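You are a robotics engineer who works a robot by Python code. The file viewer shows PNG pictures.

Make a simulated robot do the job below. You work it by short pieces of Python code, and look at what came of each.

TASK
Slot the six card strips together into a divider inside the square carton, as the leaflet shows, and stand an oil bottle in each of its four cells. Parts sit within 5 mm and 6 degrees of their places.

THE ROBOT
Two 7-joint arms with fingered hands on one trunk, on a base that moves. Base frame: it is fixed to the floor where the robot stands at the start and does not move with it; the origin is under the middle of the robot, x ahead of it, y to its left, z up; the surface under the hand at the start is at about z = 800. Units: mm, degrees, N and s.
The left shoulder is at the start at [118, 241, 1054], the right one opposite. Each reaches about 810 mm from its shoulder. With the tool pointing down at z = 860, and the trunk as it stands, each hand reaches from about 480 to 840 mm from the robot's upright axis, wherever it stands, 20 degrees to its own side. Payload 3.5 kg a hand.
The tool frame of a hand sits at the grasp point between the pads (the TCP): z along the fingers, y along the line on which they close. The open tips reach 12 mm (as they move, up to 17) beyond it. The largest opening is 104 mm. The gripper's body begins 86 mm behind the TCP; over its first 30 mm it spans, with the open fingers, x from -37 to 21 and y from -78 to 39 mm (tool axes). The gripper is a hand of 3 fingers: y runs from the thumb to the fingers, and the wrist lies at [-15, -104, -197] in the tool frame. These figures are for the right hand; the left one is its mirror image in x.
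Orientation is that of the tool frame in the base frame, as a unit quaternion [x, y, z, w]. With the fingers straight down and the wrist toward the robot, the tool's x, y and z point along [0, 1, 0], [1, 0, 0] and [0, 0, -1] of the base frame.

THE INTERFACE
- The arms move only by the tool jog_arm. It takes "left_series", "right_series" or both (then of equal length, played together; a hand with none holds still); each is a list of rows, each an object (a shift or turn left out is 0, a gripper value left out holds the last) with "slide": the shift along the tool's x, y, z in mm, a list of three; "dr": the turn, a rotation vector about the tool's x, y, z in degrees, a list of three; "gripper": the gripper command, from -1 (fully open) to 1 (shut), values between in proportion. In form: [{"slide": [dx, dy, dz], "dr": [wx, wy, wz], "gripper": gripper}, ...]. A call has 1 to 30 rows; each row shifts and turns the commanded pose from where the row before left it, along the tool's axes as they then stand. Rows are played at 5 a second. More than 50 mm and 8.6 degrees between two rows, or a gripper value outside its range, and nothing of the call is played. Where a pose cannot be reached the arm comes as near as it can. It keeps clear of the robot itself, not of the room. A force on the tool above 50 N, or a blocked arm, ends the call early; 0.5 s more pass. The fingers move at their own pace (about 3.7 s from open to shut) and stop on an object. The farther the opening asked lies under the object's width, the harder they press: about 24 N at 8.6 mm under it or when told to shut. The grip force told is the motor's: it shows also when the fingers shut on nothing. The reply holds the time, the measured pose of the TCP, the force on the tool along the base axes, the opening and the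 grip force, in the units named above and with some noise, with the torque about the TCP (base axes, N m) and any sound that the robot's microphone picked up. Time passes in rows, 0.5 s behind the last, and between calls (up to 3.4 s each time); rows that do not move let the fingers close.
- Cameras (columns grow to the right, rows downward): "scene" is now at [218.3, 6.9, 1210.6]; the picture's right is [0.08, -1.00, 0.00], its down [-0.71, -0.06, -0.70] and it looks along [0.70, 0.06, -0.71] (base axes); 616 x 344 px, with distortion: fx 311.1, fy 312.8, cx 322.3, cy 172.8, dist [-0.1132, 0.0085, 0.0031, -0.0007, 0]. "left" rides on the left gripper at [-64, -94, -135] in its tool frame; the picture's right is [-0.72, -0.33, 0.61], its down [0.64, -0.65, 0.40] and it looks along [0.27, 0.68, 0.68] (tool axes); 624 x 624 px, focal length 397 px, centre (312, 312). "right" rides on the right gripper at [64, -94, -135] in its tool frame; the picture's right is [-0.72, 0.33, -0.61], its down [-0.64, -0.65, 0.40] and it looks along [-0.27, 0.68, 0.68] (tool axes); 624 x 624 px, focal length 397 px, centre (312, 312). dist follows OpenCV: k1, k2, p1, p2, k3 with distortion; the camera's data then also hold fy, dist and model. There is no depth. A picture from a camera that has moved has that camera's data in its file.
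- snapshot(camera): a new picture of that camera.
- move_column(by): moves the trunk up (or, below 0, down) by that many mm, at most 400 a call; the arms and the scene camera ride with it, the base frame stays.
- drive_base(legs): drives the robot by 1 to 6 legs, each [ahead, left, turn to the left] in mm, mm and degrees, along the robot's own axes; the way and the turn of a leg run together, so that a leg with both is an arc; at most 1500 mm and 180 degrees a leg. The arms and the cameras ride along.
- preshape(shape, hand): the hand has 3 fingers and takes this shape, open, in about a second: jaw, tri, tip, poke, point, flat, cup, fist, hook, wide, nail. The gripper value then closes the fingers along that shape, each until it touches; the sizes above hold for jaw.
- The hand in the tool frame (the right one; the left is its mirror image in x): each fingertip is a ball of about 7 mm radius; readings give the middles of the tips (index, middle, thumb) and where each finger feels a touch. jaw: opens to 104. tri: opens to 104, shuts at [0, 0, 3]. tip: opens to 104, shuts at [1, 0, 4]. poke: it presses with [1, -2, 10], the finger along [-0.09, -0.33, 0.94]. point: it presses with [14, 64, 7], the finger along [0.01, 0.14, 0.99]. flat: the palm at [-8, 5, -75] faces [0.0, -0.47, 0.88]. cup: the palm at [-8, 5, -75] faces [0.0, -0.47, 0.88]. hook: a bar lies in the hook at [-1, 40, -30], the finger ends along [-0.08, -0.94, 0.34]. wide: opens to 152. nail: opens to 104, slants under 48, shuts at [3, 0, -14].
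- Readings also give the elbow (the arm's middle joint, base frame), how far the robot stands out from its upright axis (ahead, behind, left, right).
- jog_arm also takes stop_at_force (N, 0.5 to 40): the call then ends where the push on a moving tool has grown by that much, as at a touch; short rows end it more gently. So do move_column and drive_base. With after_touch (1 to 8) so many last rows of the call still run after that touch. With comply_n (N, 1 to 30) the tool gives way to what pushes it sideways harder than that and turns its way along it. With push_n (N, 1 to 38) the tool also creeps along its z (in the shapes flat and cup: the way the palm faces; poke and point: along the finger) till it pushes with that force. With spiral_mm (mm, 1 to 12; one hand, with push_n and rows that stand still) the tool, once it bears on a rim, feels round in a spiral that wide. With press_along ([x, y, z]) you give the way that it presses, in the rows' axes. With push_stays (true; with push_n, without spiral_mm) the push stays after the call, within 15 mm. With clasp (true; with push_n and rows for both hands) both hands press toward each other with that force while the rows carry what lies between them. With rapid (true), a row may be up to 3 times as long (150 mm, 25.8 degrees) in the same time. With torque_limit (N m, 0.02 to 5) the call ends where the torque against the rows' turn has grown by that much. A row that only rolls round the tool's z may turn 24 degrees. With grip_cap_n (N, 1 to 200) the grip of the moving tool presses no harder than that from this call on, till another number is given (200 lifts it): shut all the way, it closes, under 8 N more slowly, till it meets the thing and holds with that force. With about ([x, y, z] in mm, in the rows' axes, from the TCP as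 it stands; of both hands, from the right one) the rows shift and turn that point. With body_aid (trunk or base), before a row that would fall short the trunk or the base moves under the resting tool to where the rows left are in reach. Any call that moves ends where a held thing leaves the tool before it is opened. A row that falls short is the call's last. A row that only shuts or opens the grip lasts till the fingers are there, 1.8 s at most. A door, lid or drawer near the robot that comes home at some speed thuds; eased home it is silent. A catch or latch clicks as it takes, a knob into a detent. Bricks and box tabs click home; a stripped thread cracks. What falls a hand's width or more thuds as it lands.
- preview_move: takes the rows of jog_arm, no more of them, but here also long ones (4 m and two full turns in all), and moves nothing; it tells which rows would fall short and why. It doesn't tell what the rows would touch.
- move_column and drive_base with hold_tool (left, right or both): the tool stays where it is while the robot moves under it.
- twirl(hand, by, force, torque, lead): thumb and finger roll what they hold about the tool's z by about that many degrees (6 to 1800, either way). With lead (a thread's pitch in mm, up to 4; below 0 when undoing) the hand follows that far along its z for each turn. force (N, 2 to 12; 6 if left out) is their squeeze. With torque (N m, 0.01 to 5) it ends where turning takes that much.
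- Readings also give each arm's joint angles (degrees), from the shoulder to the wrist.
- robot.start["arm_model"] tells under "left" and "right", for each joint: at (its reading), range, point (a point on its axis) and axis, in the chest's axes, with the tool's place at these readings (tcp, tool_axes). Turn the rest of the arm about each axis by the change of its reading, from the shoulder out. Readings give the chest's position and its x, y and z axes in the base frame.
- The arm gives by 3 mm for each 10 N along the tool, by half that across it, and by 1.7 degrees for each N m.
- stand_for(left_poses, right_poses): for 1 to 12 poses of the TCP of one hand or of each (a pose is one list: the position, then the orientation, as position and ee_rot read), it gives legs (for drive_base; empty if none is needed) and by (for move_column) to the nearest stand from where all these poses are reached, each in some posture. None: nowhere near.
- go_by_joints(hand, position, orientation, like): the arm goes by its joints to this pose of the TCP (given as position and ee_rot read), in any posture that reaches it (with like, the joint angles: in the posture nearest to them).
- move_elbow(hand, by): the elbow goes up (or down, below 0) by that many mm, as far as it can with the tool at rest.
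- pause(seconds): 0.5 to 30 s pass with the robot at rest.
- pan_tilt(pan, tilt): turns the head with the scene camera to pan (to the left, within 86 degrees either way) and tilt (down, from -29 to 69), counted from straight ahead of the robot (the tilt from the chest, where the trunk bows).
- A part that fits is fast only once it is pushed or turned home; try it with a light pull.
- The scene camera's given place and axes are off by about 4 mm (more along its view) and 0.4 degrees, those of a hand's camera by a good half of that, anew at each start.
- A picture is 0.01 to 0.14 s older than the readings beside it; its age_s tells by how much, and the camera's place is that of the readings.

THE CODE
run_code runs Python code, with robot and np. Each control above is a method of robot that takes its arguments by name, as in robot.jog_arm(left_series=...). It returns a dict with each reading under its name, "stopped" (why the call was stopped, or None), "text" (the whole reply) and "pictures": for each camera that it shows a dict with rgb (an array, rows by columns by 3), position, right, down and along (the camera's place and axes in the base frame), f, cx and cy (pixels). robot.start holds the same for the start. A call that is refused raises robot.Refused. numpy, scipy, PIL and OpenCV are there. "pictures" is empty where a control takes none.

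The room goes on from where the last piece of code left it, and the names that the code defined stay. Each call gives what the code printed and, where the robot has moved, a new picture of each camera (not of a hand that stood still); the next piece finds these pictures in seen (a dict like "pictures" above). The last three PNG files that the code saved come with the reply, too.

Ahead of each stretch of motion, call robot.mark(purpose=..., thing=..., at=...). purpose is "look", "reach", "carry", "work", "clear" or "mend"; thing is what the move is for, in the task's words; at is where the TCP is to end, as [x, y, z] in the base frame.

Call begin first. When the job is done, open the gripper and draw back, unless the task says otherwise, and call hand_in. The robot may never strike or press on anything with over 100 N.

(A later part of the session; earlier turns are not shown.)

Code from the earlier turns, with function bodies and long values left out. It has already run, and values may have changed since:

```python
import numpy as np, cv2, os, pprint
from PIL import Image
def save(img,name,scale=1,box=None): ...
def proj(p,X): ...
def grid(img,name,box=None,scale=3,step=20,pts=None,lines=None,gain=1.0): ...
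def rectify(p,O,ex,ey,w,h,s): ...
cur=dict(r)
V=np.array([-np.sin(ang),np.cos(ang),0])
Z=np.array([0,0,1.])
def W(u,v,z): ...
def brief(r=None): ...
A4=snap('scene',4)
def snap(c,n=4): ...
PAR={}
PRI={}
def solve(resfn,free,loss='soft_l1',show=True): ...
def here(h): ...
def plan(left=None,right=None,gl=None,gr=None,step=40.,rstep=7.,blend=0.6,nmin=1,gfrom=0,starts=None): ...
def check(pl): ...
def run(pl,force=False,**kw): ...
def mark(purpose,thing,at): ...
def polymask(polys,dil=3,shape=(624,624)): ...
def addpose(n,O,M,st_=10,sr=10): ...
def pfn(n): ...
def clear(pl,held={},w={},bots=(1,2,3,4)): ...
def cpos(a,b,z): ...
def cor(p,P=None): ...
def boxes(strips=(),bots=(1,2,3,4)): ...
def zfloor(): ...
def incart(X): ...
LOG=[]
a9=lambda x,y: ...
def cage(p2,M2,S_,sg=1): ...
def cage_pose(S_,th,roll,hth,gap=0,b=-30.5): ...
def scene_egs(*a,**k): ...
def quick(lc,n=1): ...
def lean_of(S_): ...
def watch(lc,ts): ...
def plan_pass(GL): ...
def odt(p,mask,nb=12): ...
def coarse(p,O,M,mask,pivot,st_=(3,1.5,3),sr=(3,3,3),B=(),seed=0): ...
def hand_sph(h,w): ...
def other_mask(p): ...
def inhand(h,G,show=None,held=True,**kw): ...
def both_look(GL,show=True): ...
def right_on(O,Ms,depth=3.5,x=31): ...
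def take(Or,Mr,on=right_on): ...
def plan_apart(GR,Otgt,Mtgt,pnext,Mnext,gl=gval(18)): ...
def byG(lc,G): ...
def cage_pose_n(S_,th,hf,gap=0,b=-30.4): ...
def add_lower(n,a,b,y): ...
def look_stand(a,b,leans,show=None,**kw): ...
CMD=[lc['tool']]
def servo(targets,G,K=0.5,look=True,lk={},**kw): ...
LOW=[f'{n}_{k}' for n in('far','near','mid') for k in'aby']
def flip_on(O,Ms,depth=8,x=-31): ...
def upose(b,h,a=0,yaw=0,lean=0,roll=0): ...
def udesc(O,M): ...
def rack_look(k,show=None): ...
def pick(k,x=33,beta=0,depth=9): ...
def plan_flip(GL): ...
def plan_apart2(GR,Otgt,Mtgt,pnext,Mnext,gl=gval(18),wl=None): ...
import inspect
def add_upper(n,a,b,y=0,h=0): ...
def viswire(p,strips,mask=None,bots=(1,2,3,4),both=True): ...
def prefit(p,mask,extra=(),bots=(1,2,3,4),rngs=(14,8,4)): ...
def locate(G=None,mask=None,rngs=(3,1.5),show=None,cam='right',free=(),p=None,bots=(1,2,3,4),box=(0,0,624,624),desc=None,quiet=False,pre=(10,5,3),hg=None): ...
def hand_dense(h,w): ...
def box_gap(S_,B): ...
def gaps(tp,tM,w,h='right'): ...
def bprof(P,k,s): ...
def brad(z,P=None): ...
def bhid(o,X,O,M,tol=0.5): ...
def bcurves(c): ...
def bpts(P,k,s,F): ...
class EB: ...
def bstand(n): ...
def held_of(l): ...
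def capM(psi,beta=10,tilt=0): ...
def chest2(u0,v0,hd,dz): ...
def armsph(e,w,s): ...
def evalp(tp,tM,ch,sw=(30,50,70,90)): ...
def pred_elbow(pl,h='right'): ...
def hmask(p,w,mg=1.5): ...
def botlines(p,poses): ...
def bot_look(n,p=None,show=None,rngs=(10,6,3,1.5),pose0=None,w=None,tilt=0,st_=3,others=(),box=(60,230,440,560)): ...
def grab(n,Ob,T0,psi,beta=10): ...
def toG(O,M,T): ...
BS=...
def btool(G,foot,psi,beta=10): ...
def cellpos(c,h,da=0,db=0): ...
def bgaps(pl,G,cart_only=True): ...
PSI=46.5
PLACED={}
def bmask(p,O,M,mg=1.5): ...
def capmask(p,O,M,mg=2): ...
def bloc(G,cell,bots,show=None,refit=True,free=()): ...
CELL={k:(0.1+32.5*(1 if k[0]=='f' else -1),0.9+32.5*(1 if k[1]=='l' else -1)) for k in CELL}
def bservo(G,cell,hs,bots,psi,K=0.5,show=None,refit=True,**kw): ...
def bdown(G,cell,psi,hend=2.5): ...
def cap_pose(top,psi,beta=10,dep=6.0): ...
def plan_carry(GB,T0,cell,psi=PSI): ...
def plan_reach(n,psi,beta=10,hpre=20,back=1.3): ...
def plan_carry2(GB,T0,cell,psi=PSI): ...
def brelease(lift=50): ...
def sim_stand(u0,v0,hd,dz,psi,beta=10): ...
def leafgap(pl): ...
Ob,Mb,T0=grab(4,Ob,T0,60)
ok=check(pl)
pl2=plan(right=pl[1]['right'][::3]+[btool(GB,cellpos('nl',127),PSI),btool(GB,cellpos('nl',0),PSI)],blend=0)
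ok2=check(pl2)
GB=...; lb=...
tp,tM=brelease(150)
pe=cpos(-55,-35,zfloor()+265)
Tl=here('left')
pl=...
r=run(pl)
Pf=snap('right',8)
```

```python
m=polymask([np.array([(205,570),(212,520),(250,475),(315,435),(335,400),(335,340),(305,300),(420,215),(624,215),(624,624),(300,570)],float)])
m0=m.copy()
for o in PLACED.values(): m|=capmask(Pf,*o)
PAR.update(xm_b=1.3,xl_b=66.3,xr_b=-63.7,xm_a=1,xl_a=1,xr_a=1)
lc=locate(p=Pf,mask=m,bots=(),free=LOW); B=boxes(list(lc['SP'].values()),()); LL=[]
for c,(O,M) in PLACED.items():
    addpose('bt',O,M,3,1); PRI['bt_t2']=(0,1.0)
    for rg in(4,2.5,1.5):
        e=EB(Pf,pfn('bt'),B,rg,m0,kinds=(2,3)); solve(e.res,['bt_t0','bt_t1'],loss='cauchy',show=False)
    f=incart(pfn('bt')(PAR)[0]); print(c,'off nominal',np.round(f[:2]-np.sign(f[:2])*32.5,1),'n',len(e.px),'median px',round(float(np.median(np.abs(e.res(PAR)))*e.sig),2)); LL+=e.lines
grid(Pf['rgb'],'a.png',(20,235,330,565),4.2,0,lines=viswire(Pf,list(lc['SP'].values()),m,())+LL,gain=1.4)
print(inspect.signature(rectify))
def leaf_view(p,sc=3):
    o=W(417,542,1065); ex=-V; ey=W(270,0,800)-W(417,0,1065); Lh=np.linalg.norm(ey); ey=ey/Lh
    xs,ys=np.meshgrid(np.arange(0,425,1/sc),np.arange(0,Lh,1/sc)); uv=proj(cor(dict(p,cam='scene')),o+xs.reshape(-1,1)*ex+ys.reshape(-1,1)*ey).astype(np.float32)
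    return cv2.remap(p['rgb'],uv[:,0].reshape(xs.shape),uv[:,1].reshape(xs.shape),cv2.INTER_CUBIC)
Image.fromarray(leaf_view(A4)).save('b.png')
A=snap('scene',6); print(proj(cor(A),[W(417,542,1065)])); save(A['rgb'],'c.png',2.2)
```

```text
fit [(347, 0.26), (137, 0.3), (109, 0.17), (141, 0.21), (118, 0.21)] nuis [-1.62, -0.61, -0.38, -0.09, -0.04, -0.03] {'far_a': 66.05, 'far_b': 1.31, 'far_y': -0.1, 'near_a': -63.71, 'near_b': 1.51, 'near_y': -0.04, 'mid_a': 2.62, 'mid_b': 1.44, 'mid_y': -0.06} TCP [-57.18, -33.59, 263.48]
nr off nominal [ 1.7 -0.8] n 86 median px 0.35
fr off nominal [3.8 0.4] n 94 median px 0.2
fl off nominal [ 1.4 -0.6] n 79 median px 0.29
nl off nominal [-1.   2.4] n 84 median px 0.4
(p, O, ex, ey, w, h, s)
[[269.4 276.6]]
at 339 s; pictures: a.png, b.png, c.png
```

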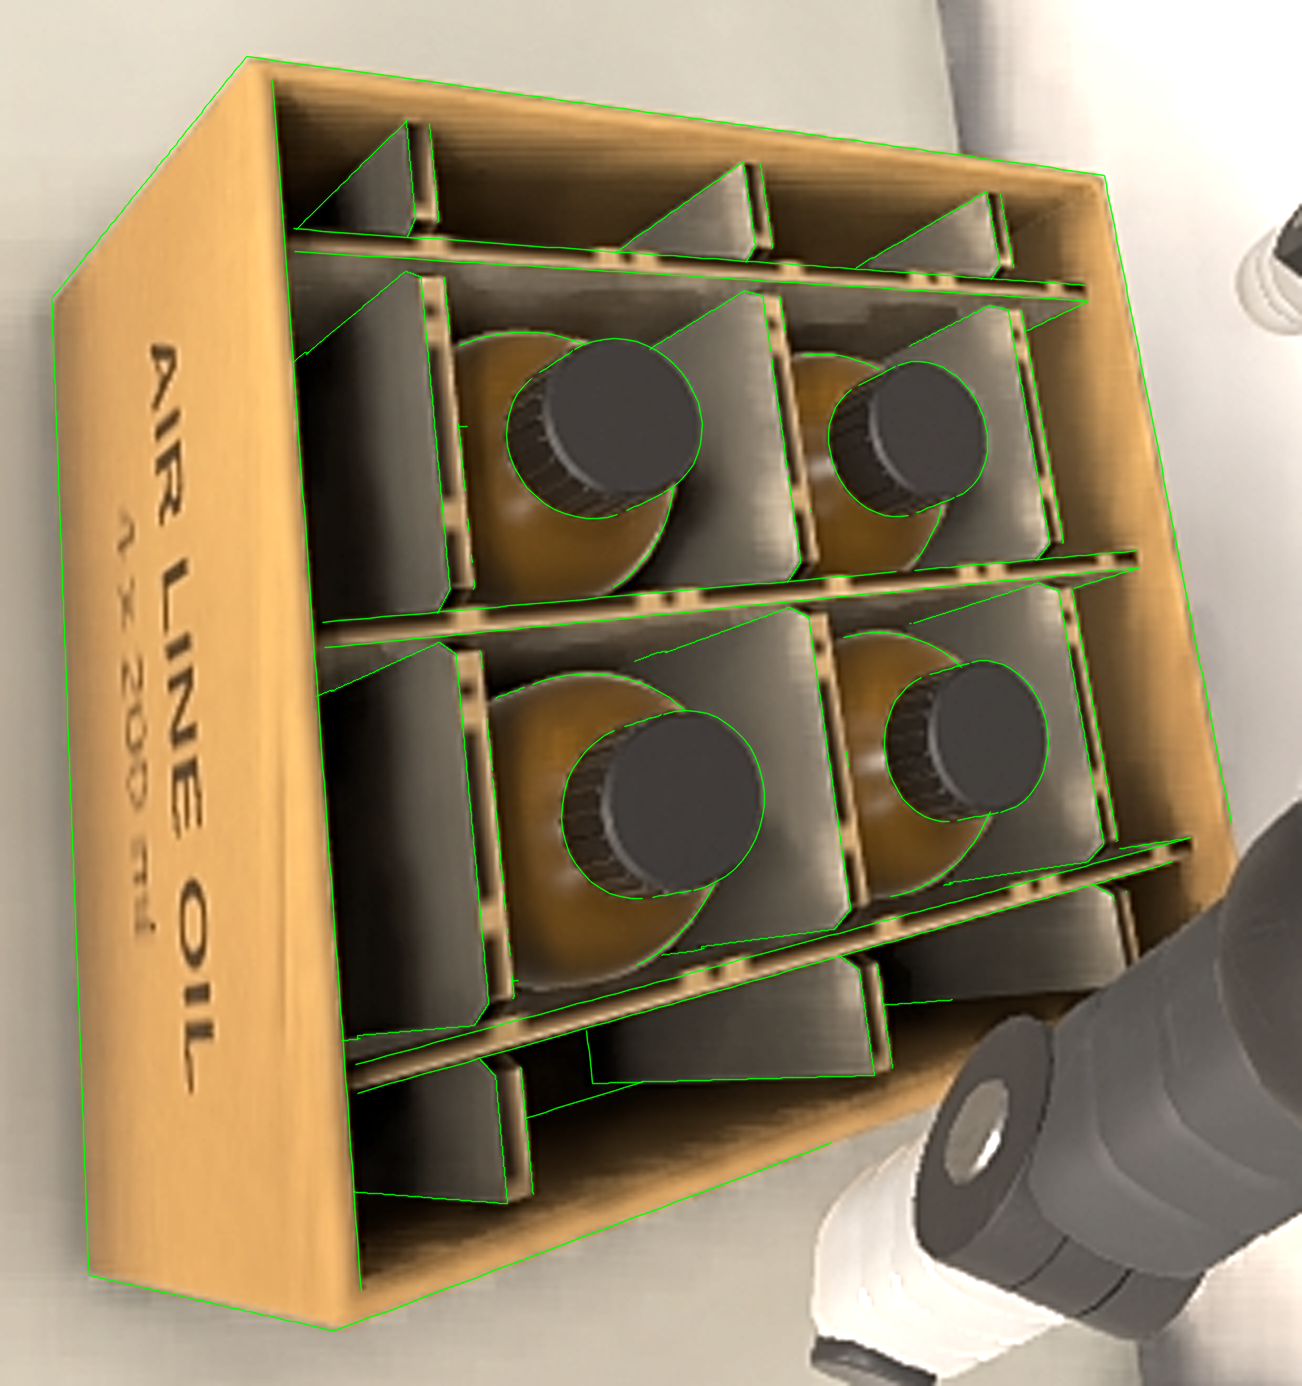

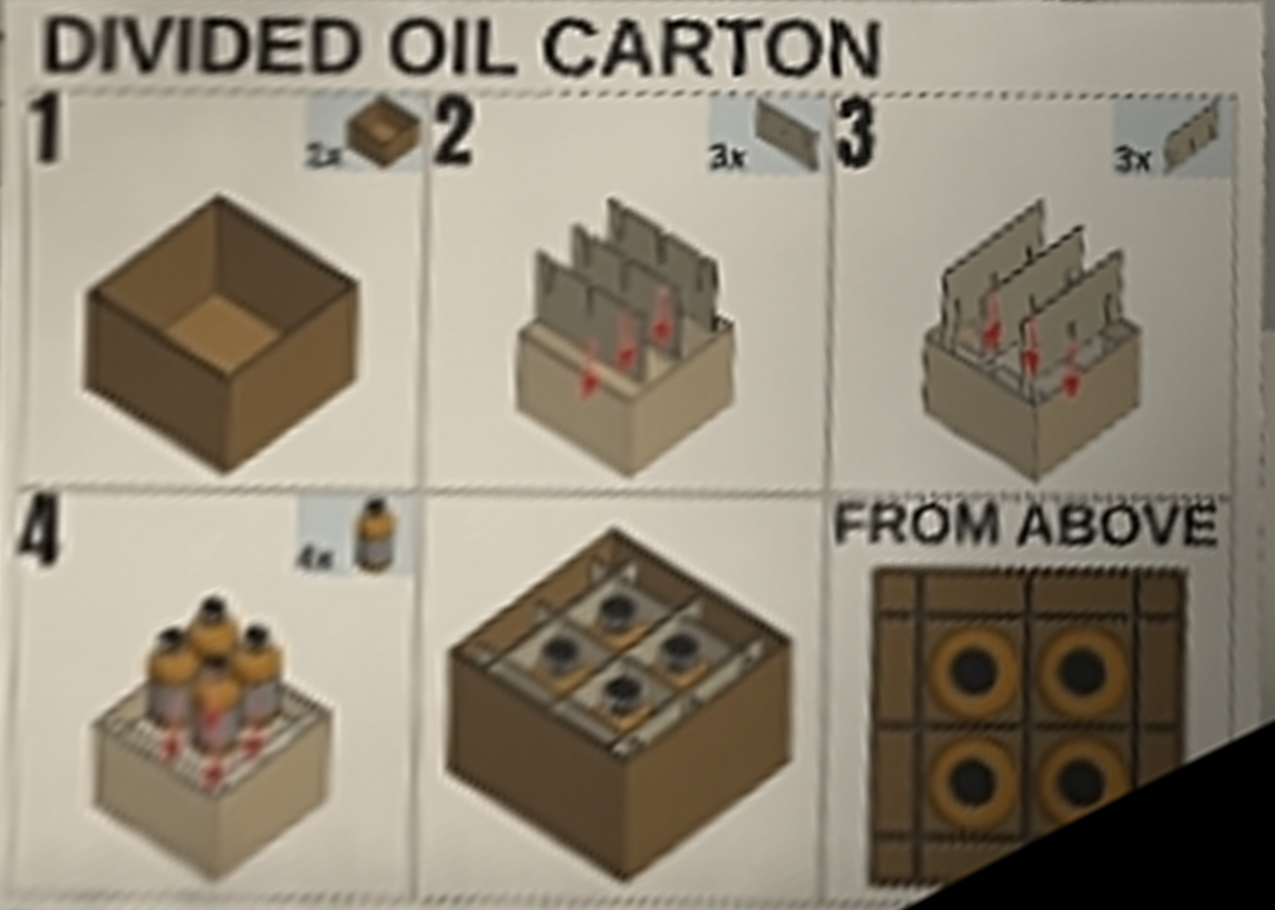

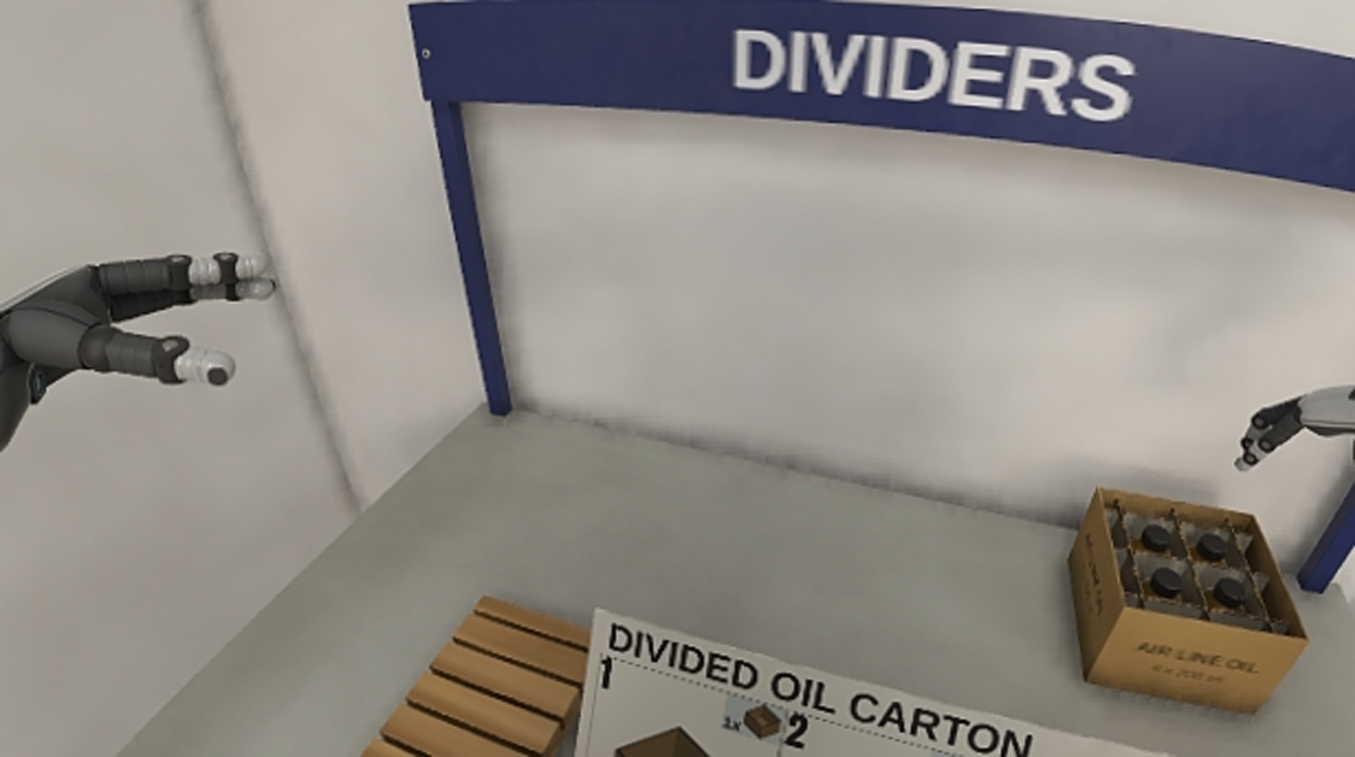

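```python
for c in('fr','nr','fl'):
  for l in LOG[-7:]:
    if c=='fl' and l is not LOG[-1]: continue
    p=l['p']; mk=m0 if p is Pf else hmask(p,25,3)|bmask(p,*l['B']); O=cpos(np.sign(CELL[c][0])*32.5+2,np.sign(CELL[c][1])*32.5,zfloor()); addpose('bt',O,np.eye(3),3,1)
    for rg in(7,4,2.5,1.5):
        e=EB(p,pfn('bt'),B,rg,mk,kinds=(2,3))
        if e.it: solve(lambda P:e.res(P)/max(1,rg/2),['bt_t0','bt_t1'],loss='cauchy',show=False)
    f=incart(pfn('bt')(PAR)[0])
    if len(e.px)>30: print(c,np.round(f[:2]-np.sign(f[:2])*32.5,1),len(e.px),round(float(np.median(np.abs(e.res(PAR)))*e.sig),2))
```

```text
fr [3.7 0.1] 88 0.5
fr [3.7 0. ] 81 0.55
fr [3.9 0.5] 50 0.32
fr [3.6 0.2] 76 0.39
fr [3.8 0.3] 62 0.28
fr [3.8 0.4] 94 0.19
nr [ 2.1 -1.1] 43 0.33
nr [ 1.9 -1. ] 46 0.31
nr [ 1.9 -1.1] 32 0.31
nr [ 1.5 -1.4] 77 0.7
nr [ 1.5 -1.4] 79 0.82
nr [ 2.1 -1.1] 58 0.38
nr [ 1.7 -0.8] 86 0.34
fl [ 1.4 -0.6] 79 0.29
at 339 s; pictures: none, as the robot has not moved
```

Request:
hand_in()

```text
Handed in.
```

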